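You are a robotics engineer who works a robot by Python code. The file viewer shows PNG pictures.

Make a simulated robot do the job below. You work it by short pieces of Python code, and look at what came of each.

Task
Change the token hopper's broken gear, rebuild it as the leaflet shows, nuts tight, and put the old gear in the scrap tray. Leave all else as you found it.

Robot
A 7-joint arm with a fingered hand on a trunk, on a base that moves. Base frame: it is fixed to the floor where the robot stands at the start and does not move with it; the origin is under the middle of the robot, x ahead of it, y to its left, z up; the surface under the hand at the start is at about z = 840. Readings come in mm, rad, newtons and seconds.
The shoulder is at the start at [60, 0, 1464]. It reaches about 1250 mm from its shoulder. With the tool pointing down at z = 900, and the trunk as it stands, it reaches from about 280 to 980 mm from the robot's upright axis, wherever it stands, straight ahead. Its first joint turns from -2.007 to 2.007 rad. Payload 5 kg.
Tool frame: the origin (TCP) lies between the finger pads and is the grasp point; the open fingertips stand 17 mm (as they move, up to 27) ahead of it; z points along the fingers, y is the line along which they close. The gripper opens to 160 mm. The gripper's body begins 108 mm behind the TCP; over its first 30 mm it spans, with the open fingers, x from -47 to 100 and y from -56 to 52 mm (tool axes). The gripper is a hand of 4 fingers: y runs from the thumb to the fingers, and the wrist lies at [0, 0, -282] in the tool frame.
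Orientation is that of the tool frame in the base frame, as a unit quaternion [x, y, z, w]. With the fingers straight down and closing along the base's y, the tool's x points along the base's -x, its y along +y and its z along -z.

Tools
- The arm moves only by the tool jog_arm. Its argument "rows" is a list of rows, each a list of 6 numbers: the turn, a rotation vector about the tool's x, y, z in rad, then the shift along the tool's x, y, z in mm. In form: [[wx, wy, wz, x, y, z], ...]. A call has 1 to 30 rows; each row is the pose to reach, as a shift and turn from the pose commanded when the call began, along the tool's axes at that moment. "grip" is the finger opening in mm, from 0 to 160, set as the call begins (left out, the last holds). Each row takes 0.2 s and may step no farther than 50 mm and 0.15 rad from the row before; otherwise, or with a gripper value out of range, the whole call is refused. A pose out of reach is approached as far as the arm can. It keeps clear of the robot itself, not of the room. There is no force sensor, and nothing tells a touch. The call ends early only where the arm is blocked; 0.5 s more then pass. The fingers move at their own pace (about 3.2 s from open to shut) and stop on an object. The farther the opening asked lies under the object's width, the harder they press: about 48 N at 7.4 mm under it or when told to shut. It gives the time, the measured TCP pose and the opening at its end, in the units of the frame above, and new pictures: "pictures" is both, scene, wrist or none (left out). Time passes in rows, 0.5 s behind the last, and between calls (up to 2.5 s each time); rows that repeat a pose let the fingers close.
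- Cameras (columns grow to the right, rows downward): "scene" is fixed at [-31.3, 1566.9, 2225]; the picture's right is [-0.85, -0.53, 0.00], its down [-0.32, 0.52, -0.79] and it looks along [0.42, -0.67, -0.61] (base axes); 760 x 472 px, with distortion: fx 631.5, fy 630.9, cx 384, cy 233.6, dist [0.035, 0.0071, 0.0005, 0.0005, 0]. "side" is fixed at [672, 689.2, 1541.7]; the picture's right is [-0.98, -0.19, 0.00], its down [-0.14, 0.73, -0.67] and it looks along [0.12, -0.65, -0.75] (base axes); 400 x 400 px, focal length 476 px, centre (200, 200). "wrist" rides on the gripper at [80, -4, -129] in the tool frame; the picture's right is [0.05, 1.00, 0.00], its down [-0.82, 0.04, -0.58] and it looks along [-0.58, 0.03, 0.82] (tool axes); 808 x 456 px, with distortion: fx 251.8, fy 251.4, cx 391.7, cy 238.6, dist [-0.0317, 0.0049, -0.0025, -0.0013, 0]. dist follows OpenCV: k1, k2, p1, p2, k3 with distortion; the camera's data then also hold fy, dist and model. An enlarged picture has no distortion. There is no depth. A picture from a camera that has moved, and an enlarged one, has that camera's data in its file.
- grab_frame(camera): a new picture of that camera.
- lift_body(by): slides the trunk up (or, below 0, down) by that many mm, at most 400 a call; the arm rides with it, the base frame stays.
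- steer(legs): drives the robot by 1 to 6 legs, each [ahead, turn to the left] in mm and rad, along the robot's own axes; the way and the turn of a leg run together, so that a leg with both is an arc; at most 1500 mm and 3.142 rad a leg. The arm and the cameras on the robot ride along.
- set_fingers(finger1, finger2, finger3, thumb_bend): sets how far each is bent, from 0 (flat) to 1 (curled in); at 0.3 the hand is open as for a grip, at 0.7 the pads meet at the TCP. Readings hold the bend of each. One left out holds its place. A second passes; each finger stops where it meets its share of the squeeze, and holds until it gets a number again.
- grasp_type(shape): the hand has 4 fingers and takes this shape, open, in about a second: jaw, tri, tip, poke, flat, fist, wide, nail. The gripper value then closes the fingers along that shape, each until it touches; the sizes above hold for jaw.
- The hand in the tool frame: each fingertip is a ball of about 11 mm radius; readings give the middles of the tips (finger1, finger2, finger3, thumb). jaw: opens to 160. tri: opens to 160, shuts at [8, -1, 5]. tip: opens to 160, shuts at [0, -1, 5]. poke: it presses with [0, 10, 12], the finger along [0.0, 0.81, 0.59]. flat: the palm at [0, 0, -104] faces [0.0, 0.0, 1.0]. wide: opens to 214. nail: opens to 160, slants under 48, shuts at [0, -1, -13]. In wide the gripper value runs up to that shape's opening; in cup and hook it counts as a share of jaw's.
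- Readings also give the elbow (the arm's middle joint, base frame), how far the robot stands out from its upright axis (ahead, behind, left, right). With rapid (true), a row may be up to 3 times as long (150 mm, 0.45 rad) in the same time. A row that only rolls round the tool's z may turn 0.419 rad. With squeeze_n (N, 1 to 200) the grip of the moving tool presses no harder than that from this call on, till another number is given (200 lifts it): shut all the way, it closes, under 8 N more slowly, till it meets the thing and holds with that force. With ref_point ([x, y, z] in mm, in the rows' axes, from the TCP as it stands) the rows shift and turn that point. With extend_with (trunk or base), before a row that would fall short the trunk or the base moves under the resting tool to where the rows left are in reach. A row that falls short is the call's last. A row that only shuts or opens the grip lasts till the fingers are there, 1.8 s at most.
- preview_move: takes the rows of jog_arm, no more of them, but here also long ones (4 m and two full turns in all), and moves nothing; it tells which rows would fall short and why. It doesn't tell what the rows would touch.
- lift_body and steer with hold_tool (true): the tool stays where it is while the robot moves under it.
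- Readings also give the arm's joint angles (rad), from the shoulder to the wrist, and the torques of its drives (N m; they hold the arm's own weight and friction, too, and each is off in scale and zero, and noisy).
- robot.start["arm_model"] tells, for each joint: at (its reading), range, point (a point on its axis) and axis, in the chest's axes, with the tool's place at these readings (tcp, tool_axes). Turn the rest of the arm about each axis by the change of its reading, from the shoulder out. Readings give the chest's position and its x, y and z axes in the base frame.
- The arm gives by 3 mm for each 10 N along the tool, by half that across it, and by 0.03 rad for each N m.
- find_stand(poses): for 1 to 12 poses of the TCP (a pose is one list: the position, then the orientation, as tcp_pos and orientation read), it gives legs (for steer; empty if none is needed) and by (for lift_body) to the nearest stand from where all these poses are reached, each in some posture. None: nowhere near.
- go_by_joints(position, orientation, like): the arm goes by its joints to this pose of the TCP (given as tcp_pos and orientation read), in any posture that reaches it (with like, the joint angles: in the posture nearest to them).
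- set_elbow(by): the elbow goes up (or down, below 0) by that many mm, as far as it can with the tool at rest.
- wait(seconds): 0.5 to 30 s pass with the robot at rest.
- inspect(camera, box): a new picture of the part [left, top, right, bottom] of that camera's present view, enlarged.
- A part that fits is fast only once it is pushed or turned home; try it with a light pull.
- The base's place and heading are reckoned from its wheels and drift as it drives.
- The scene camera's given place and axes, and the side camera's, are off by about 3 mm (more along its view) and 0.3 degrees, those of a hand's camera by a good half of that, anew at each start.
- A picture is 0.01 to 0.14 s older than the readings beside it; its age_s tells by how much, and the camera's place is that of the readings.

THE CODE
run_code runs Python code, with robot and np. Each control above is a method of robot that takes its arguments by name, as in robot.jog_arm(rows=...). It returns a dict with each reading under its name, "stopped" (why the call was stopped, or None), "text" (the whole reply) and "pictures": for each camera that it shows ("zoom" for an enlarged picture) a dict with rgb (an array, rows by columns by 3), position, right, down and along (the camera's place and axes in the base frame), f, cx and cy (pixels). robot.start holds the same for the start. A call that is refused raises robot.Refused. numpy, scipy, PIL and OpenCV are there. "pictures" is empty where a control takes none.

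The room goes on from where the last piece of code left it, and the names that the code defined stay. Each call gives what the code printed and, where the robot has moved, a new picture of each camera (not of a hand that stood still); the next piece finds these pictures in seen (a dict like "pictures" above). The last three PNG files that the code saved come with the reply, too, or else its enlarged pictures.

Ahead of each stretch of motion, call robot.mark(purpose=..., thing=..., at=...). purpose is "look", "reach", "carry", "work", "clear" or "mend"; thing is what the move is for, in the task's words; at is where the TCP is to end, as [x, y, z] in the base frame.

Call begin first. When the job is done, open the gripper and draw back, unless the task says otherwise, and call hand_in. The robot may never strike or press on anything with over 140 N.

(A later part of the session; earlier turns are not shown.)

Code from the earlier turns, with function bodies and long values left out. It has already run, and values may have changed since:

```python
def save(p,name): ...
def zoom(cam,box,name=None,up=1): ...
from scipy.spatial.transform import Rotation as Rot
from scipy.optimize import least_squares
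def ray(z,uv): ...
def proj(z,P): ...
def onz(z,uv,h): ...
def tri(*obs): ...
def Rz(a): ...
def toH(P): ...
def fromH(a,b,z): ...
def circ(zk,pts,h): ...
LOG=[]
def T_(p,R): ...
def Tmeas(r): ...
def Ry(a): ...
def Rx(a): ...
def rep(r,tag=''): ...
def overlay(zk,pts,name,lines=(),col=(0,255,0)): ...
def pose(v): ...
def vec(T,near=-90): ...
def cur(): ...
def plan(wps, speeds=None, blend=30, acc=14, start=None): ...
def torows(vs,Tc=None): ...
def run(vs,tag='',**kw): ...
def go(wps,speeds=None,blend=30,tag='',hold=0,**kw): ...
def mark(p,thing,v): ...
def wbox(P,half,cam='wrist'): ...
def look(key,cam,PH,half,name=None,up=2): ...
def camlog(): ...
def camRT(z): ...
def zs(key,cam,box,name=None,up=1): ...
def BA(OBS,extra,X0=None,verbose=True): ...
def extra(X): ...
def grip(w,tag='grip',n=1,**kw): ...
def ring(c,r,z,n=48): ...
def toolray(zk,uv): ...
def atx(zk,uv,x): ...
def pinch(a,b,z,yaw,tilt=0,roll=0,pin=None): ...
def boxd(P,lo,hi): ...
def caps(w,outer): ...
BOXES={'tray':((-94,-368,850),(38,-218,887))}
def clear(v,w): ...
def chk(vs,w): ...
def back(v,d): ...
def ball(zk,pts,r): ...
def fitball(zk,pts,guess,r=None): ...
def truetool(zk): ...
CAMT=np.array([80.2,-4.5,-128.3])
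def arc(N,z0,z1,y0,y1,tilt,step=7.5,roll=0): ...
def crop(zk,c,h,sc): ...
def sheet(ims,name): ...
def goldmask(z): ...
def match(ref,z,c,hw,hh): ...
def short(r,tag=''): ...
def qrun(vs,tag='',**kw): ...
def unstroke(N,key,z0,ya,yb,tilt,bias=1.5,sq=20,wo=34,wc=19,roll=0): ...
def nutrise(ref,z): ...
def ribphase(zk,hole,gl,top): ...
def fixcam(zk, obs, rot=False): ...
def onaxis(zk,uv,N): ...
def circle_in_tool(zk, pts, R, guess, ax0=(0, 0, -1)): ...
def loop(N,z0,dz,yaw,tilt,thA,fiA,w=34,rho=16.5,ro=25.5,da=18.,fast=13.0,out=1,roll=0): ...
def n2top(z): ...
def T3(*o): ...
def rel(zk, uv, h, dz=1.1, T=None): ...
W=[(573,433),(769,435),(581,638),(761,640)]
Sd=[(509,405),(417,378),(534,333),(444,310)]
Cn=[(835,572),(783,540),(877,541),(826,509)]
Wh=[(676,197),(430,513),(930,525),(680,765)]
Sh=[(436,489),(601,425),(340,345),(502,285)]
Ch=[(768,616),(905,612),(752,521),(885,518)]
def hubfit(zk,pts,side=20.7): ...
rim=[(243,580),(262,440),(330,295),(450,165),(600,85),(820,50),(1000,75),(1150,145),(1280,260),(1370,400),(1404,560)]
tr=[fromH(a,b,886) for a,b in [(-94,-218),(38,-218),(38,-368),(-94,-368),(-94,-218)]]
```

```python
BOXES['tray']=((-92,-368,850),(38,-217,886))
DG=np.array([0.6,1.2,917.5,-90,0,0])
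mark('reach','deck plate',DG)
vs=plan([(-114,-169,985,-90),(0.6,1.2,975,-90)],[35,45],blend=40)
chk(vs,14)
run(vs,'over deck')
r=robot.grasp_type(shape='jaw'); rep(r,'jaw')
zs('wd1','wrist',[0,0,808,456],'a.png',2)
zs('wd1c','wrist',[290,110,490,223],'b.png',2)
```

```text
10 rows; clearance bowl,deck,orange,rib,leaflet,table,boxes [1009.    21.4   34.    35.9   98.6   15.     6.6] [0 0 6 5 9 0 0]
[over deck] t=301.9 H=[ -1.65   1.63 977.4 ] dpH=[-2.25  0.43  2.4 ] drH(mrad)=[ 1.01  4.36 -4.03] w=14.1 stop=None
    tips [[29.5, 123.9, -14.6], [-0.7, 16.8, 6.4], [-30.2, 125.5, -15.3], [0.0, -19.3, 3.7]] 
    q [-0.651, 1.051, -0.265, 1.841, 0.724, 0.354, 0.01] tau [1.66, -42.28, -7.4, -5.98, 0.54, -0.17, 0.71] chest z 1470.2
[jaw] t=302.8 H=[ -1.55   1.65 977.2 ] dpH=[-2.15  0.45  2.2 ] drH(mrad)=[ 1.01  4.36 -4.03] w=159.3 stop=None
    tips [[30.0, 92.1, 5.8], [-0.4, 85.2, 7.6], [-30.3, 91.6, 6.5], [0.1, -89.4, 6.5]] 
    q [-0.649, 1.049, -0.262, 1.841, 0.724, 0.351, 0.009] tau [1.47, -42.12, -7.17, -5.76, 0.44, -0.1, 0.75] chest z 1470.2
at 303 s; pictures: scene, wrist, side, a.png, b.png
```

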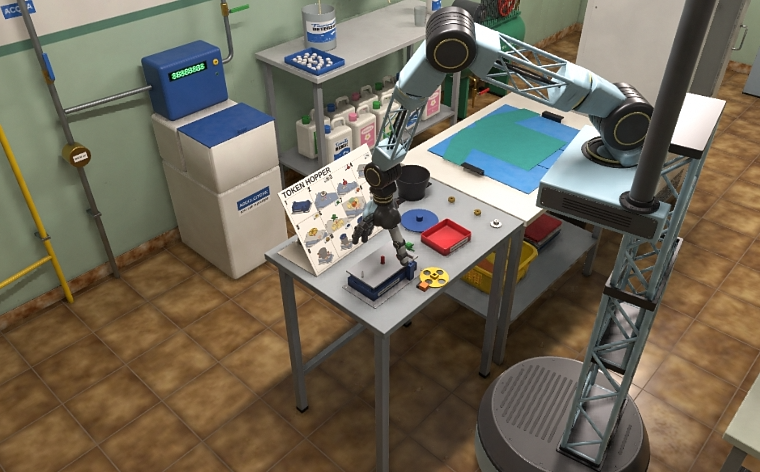

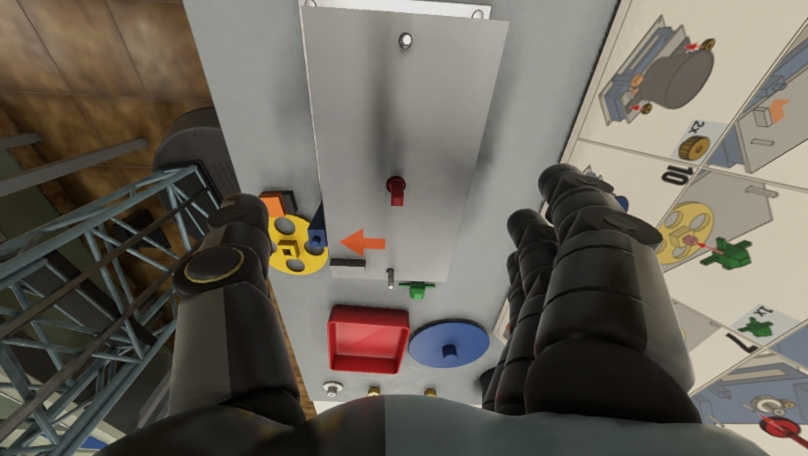

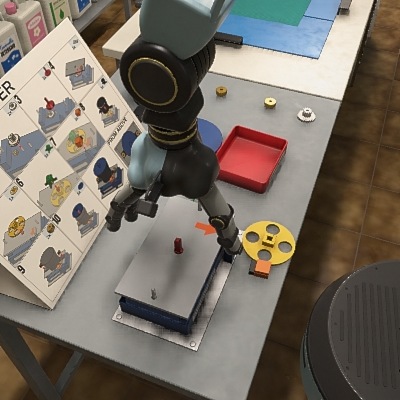

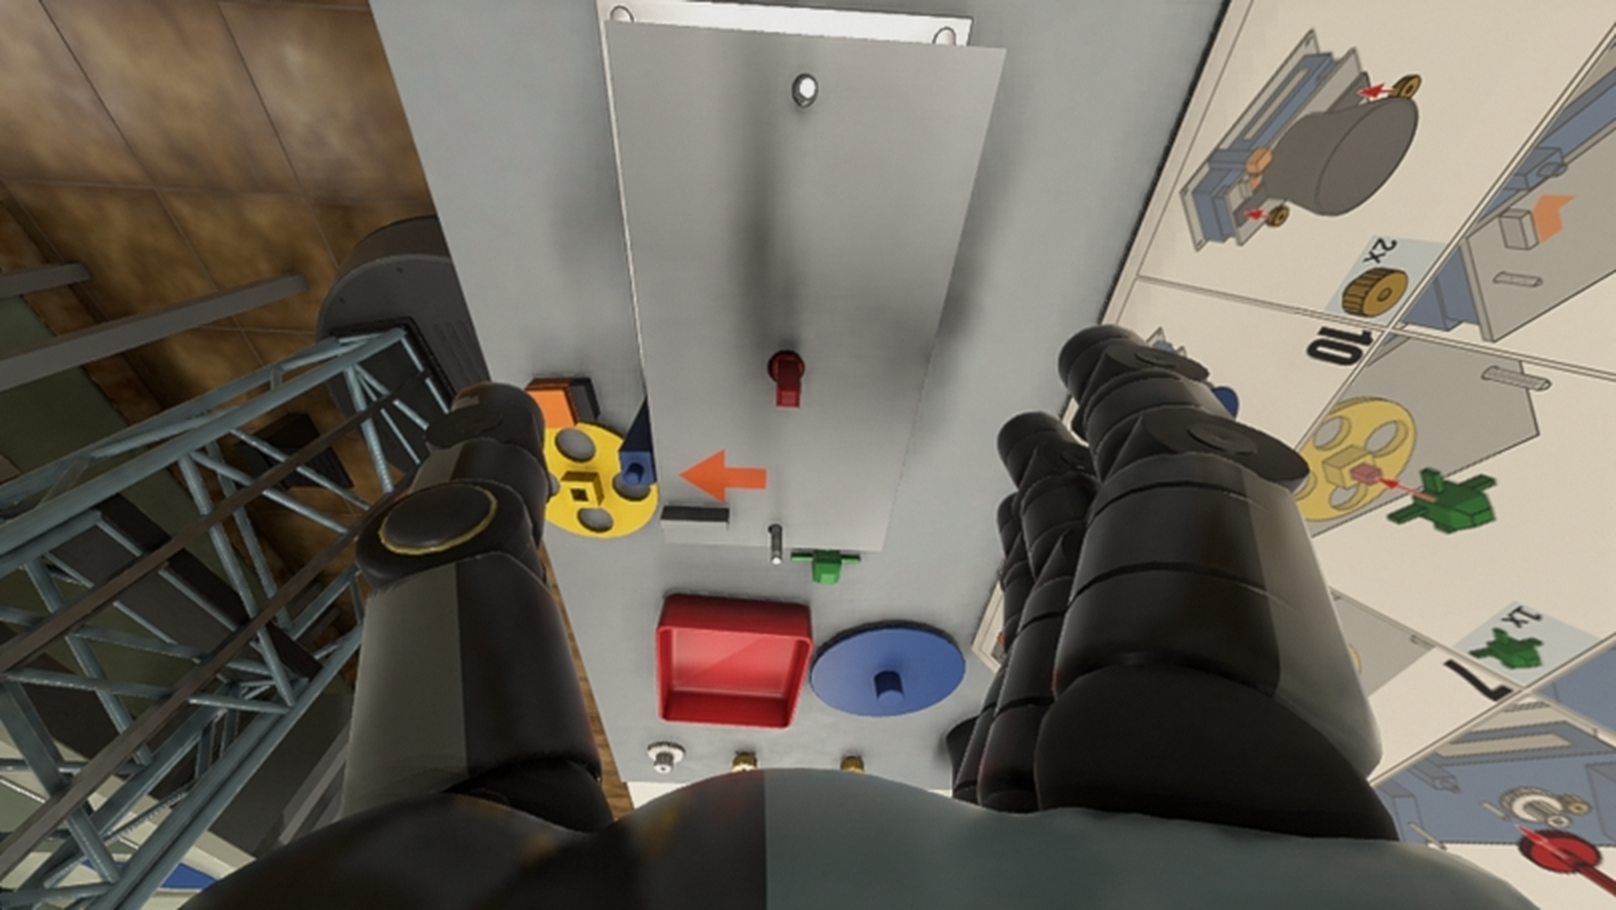

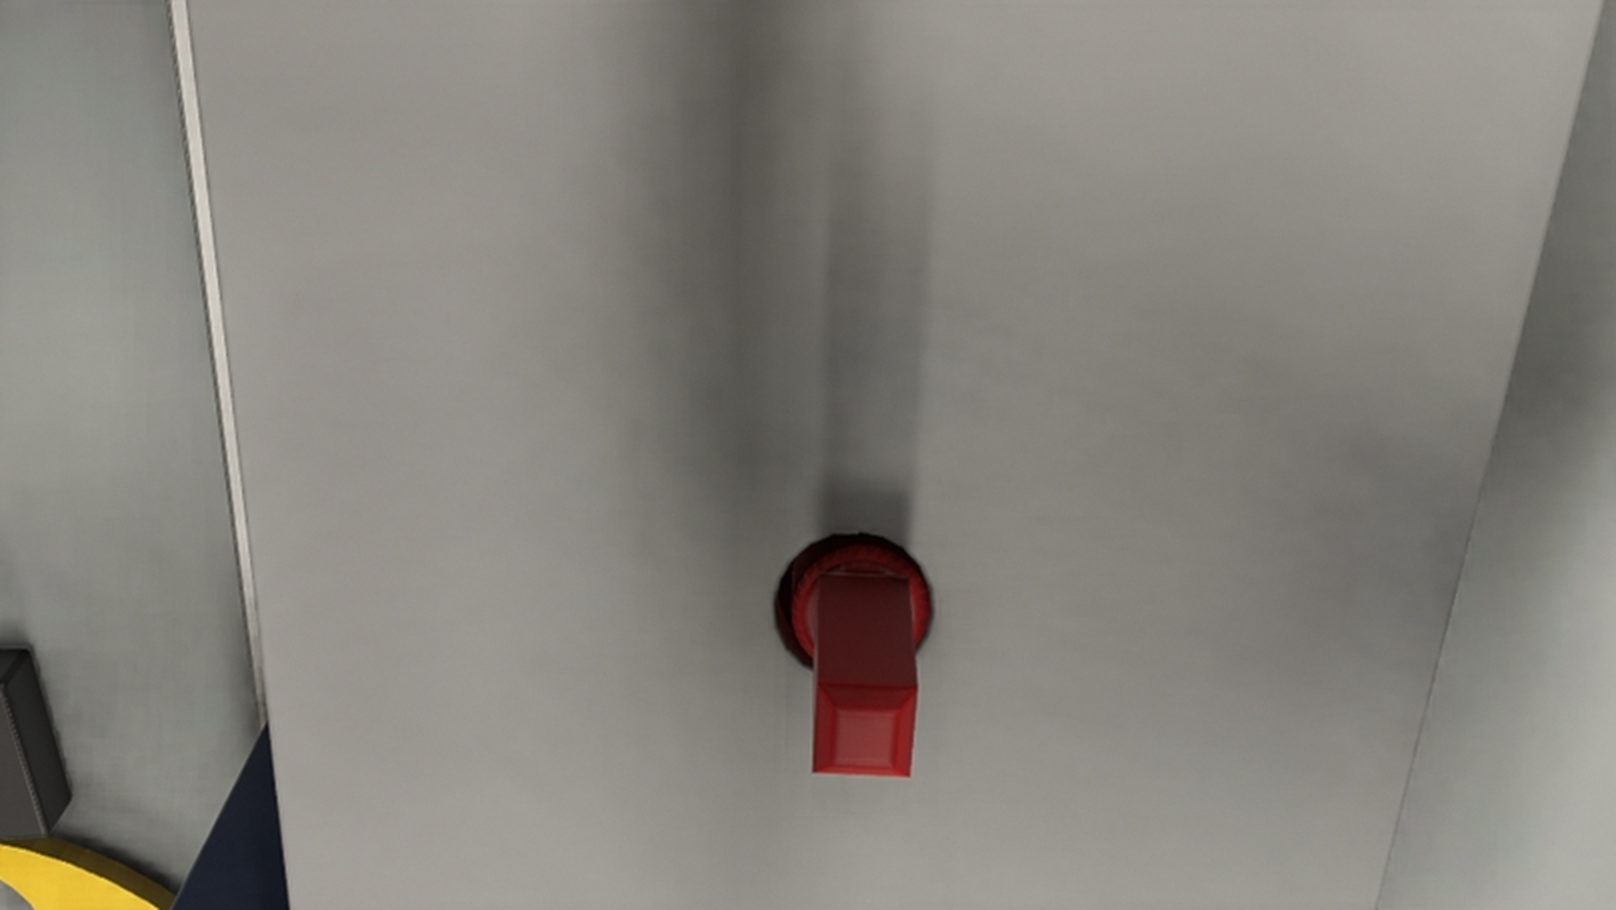

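```python
print(fixcam('wd1',[((1.85,92.9,939.4),(806,87)),((1.8,-91.0,939.5),(777,559)),('scrA',(944,39)),('gear',(664,767))]))
print(vec(truetool('wd1')))
cs=[(608,21),(1006,49),(881,551),(665,541)]
print([np.round(toH(onz('wd1',p,917)),1) for p in cs])
print([np.round(rel('wd1',p,917,dz=2.0),1) for p in cs])
for p in [(190,0),(289,908),(1603,0),(1379,908)]: print(np.round(rel('wd1c',p,917,dz=2.0),1))
print('hole',[np.round(rel('wd1c',p,917,dz=2.0),1) for p in [(776,605),(933,605),(856,533)]],'shaft',rel('wd1c',(864,735),945,dz=2.0))
look('sd1','side',(-40,90,905),16,'a.png',2)
look('cd1','scene',(-58,105,905),12,'b.png',2)
```

```text
(array([ 1.11,  0.28,  1.23, -0.92,  0.11, -0.48]), np.float64(1.4913284782734308))
[ -1.7    1.54 978.51 -90.23  -0.04   0.07]
[array([-56.9, 106.6, 917. ]), array([ 61.8, 106. , 917. ]), array([  60.4, -104.6,  917. ]), array([ -58.7, -102.7,  917. ])]
[array([-54.5, 105.9, 917. ]), array([ 63.3, 105.8, 917. ]), array([  62.7, -103.2,  917. ]), array([ -55.5, -101.6,  917. ])]
[-55.4  52.9 917. ]
[-56.  -36.7 917. ]
[ 63.5  59.  917. ]
[ 63.6 -30.6 917. ]
hole [array([ -4. ,   1.3, 917. ]), array([ 11.6,   2.1, 917. ]), array([  3.5,   9.2, 917. ])] shaft [  4.27   1.44 945.  ]
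at 303 s; pictures: a.png, b.png
```

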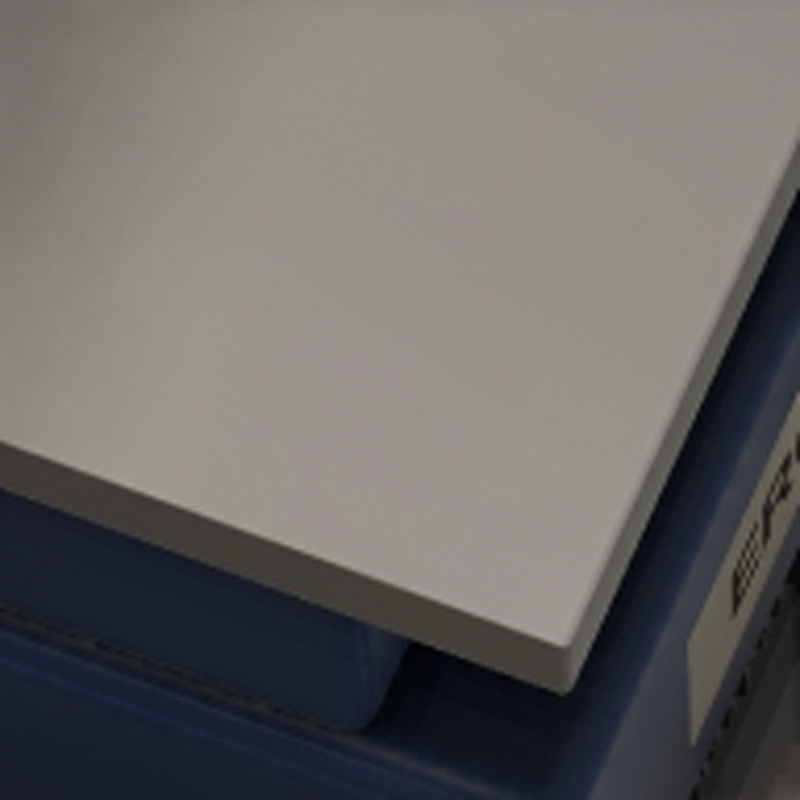

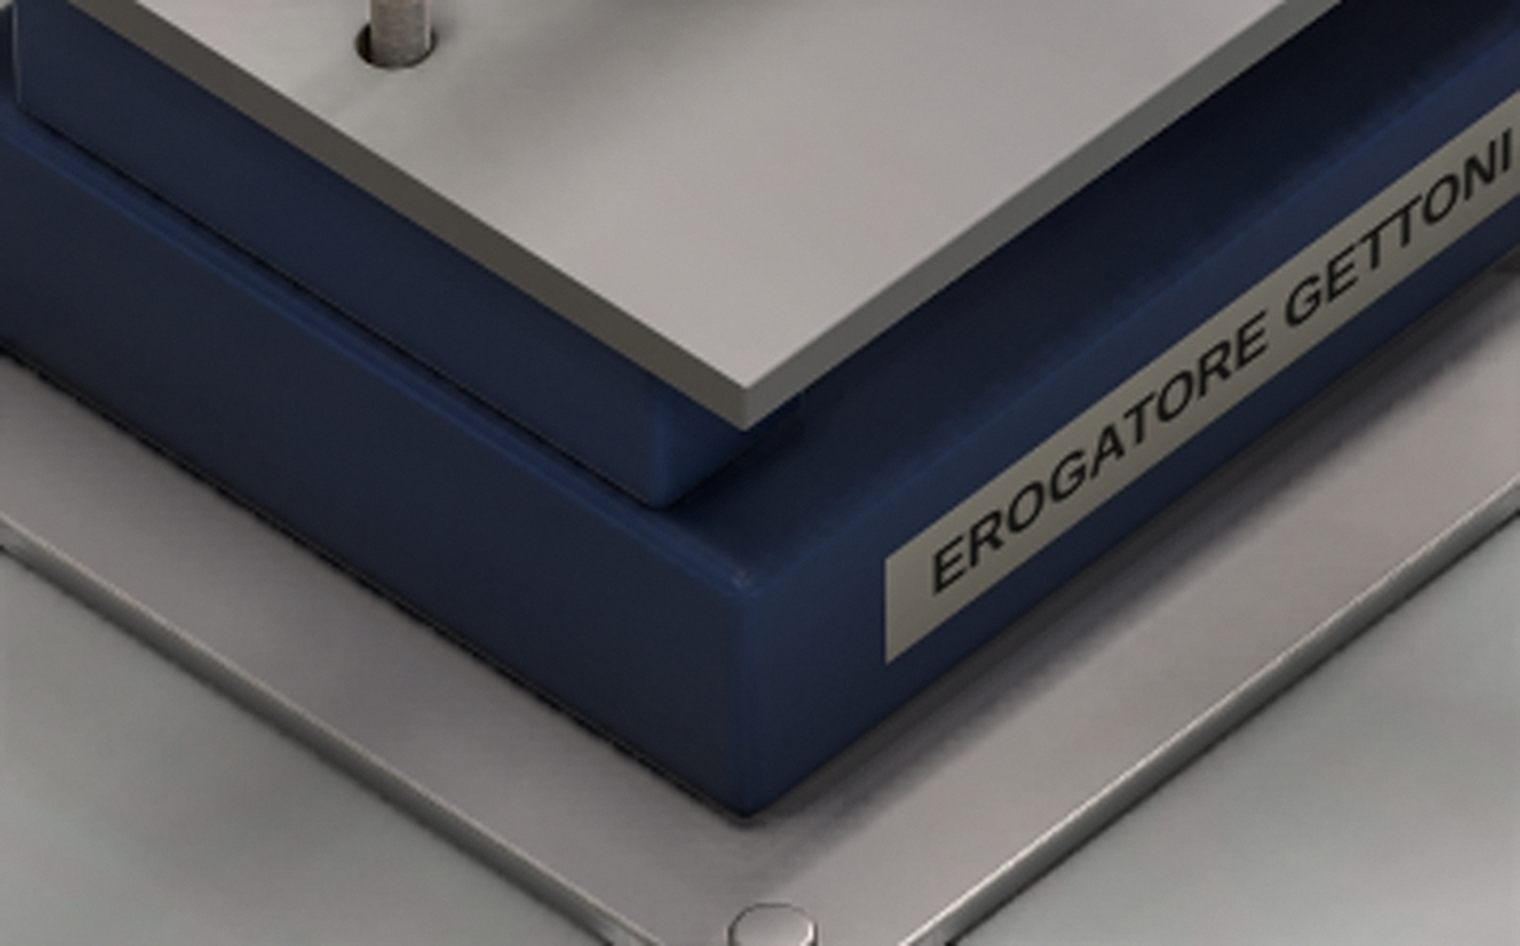

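```python
print(T3(('sd1',(568,645)),('cd1',(747,387))),T3(('sd1',(566,695)),('cd1',(747,432))),onaxis('sd1',(568,645),(-57.3,106)),onaxis('sd1',(566,695),(-57.3,106)))
DG=np.array([1.3,1.0,918.2,-90.1,0,0])
mark('reach','deck plate',DG)
go([DG],[16],tag='at deck',grip=132)
zs('wd2','wrist',[0,0,808,456],'a.png',2)
look('sd2','side',(0,0,915),75,'b.png',2)
look('cd2','scene',(-70,0,915),14,'c.png',2)
```

```text
(array([-58.2, 106.9, 917.5]), np.float64(0.1)) (array([-58. , 107. , 911.5]), np.float64(0.2)) [-57.59 105.86 915.  ] [-57.37 105.97 908.89]
[at deck] t=304.3 H=[  1.06   1.84 919.  ] dpH=[-0.24  0.84  0.8 ] drH(mrad)=[ 1.02  4.36 -2.29] w=131.4 stop=None
    tips [[29.5, 75.7, 7.5], [-0.3, 74.2, 6.9], [-30.0, 76.9, 6.6], [-0.1, -78.3, 4.8]] 
    q [-0.607, 1.154, -0.213, 1.777, 0.735, 0.297, -0.007] tau [1.78, -43.33, -6.44, -5.01, 0.53, -0.21, 0.74] chest z 1470.2
at 304 s; pictures: scene, wrist, side, a.png, b.png, c.png
```

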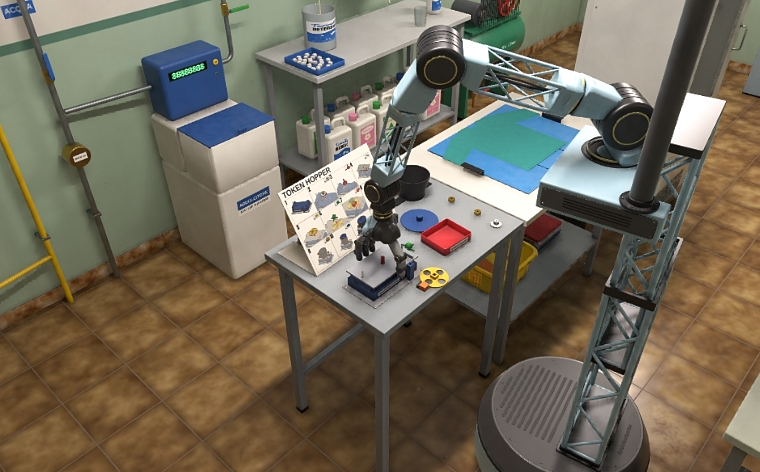

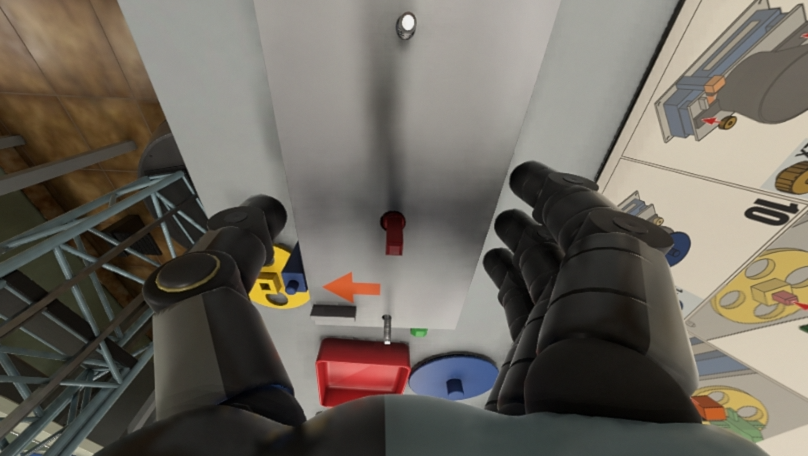

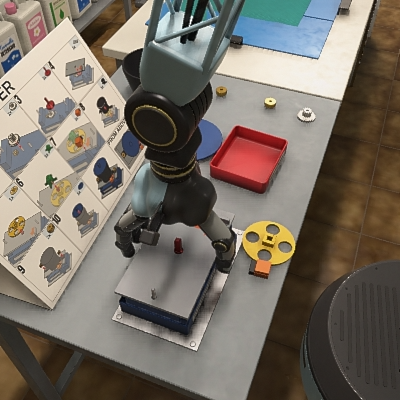

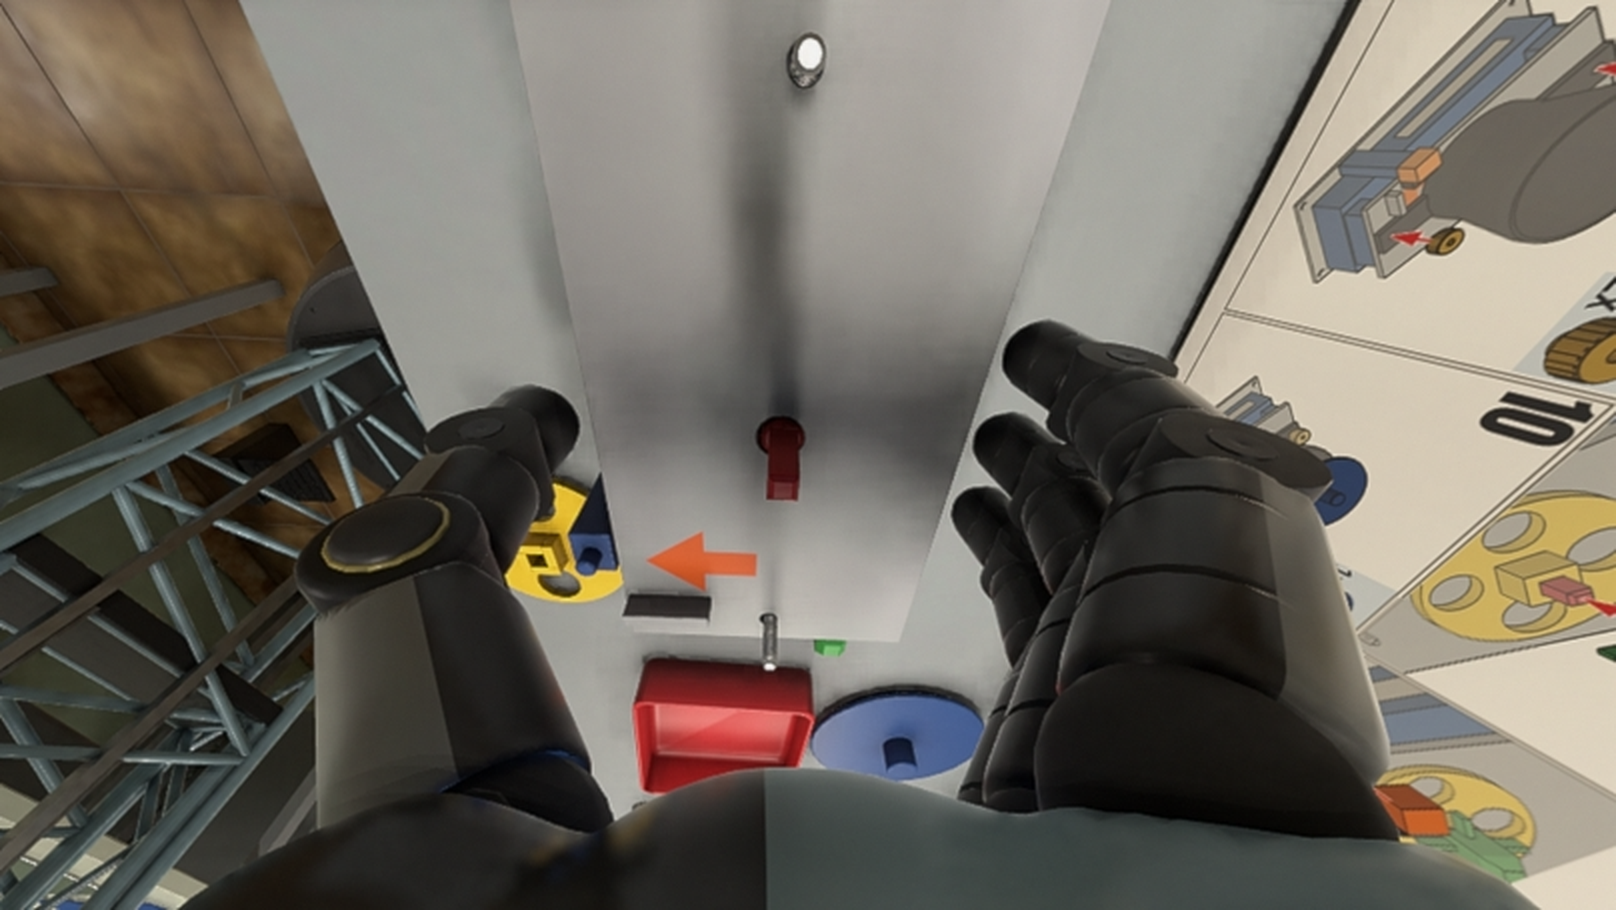

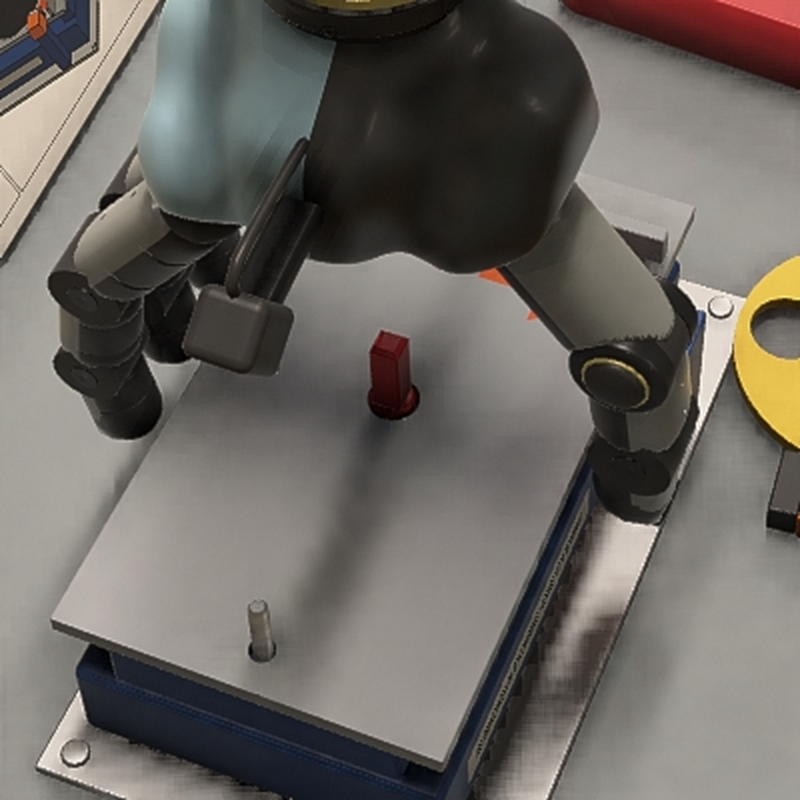

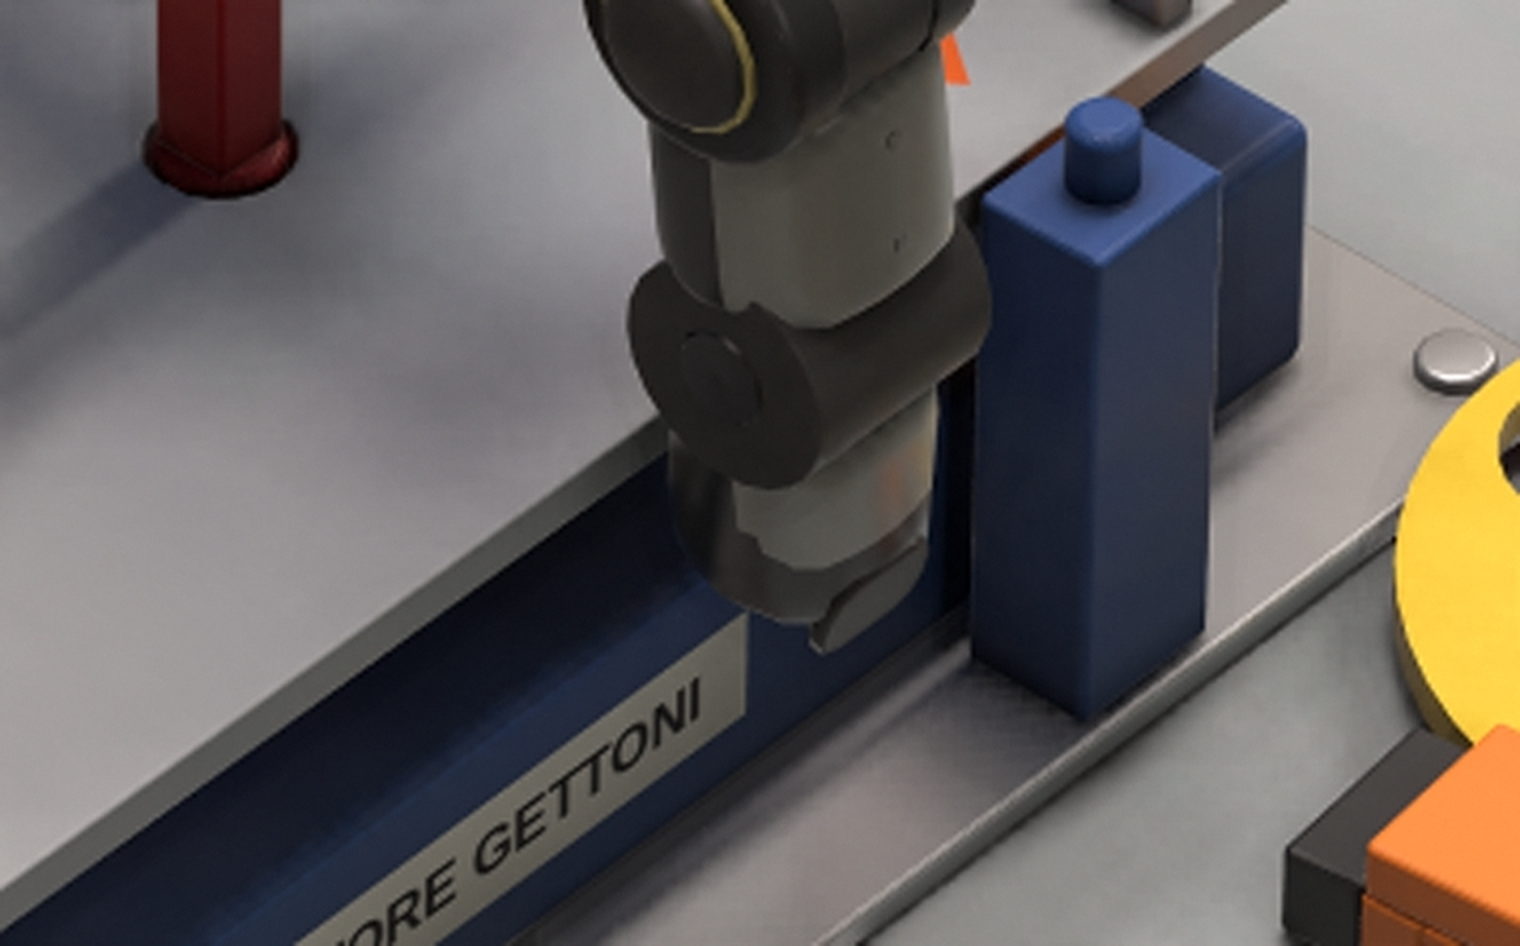

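```python
print(fixcam('wd2',[((1.85,92.9,939.4),(810,52)),((1.8,-91.0,939.5),(769,666)),((1.5,1.0,917),(780,438)),((60.4,-104,917),(898,641))]))
tv=vec(truetool('wd2')); print(tv)
for p in [(511,0),(590,400),(1110,0),(962,440)]: print(np.round(rel('wd2',p,917,dz=tv[2]-918.2),1))
if abs(tv[2]-919)<1.3:
    grip(111,'grip deck',squeeze_n=36)
    zs('wd3','wrist',[0,0,808,456],'a.png',2)
    look('cd3','scene',(-40,0,915),20,'c.png',2)
```

```text
(array([ 1.06,  0.5 , -0.16,  0.16, -0.27, -0.18]), np.float64(0.5237776250954198))
[  1.02   0.7  920.19 -90.1   -0.     0.08]
[-57.2 100.5 917. ]
[-57.2  11.8 917. ]
[ 62.2 106.5 917. ]
[ 60.7   3.2 917. ]
[grip deck] t=305.8 H=[  1.51   2.13 919.  ] dpH=[0.21 1.13 0.8 ] drH(mrad)=[ 1.02  4.36 -2.29] w=113.0 stop=None
    tips [[30.3, 66.6, 6.5], [-0.3, 67.5, 6.7], [-30.2, 66.6, 6.2], [-0.1, -70.3, 4.9]] 
    q [-0.606, 1.154, -0.213, 1.775, 0.733, 0.297, -0.007] tau [1.18, -41.89, -5.85, -4.75, 0.4, 0.37, 0.74] chest z 1470.2
at 306 s; pictures: scene, wrist, side, a.png, c.png
```

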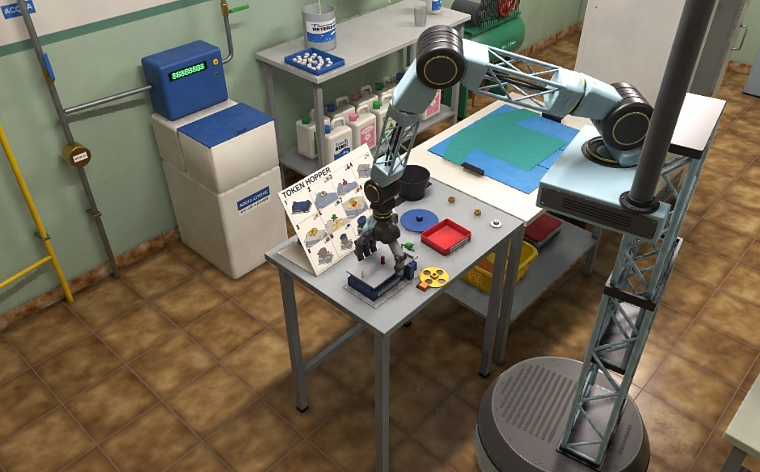

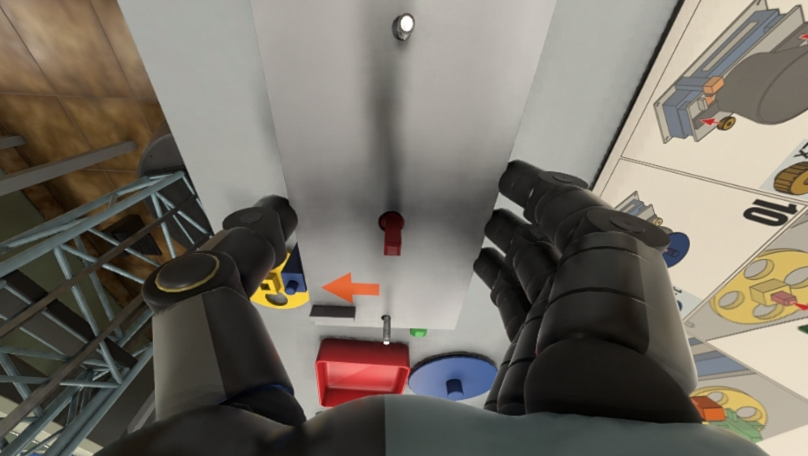

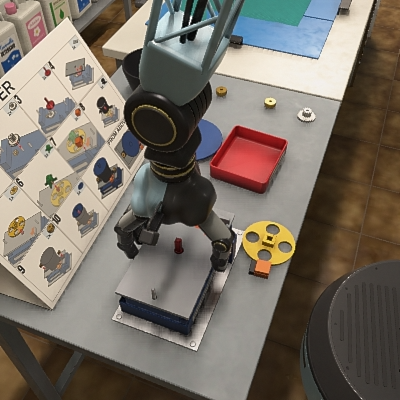

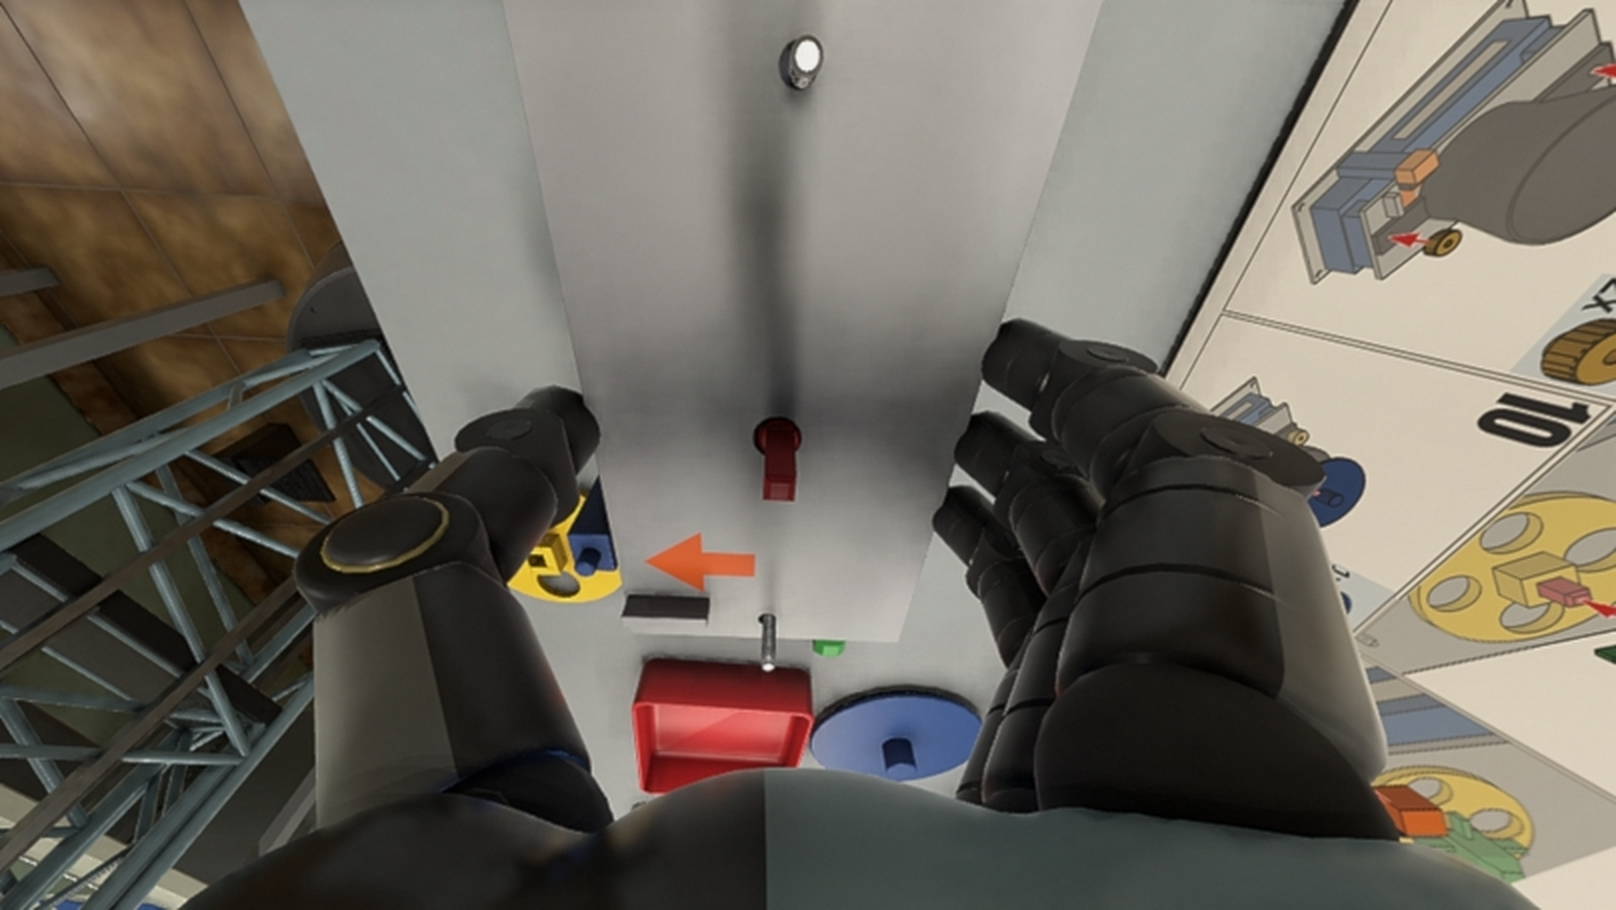

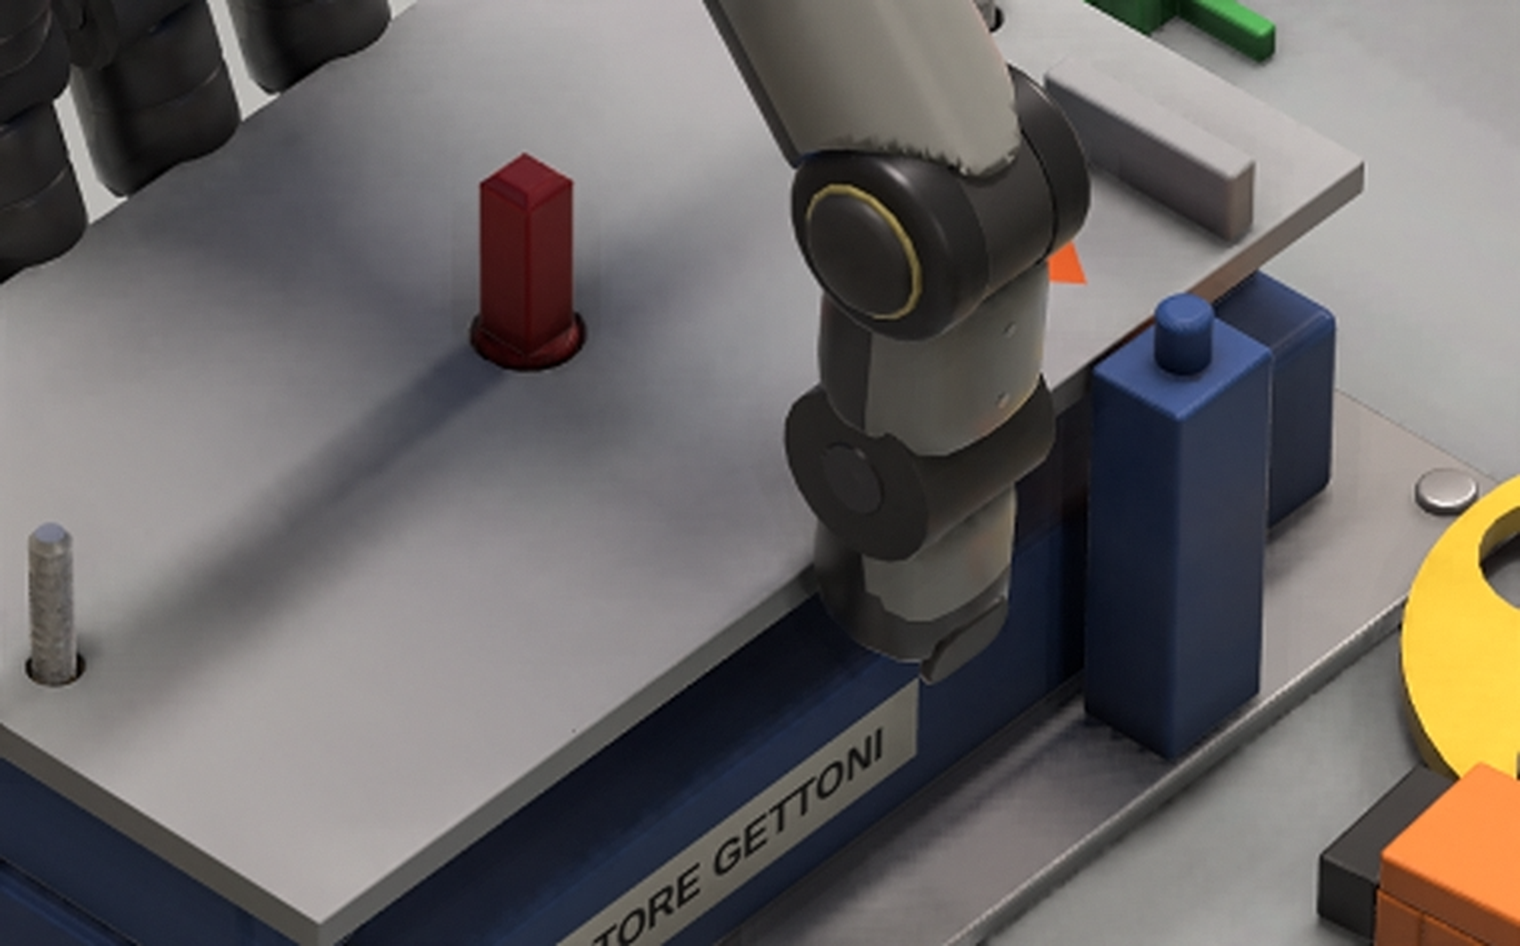

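```python
DP=np.array([45,-497.8,874.5,0,0,0])
mark('carry','deck plate',DP)
go([DG+[1.5,0,6,0,0,0],DG+[1.7,0,50,0,0,0]],[5,9],blend=2,tag='deck up')
zs('wd4','wrist',[0,0,808,456],'a.png',2)
look('cd4','scene',(0,0,925),45,'c.png',2)
```

```text
[deck up] t=307.6 H=[  3.9    1.36 969.3 ] dpH=[0.9  0.36 1.1 ] drH(mrad)=[ 2.56  3.08 -2.29] w=113.4 stop=None
    tips [[30.4, 67.1, 6.7], [-0.3, 67.5, 6.7], [-30.3, 67.5, 7.3], [0.1, -70.8, 5.8]] 
    q [-0.644, 1.07, -0.265, 1.824, 0.742, 0.351, -0.01] tau [1.23, -42.53, -7.78, -6.25, 0.35, -0.01, 0.78] chest z 1470.5
at 308 s; pictures: scene, wrist, side, a.png, c.png
```

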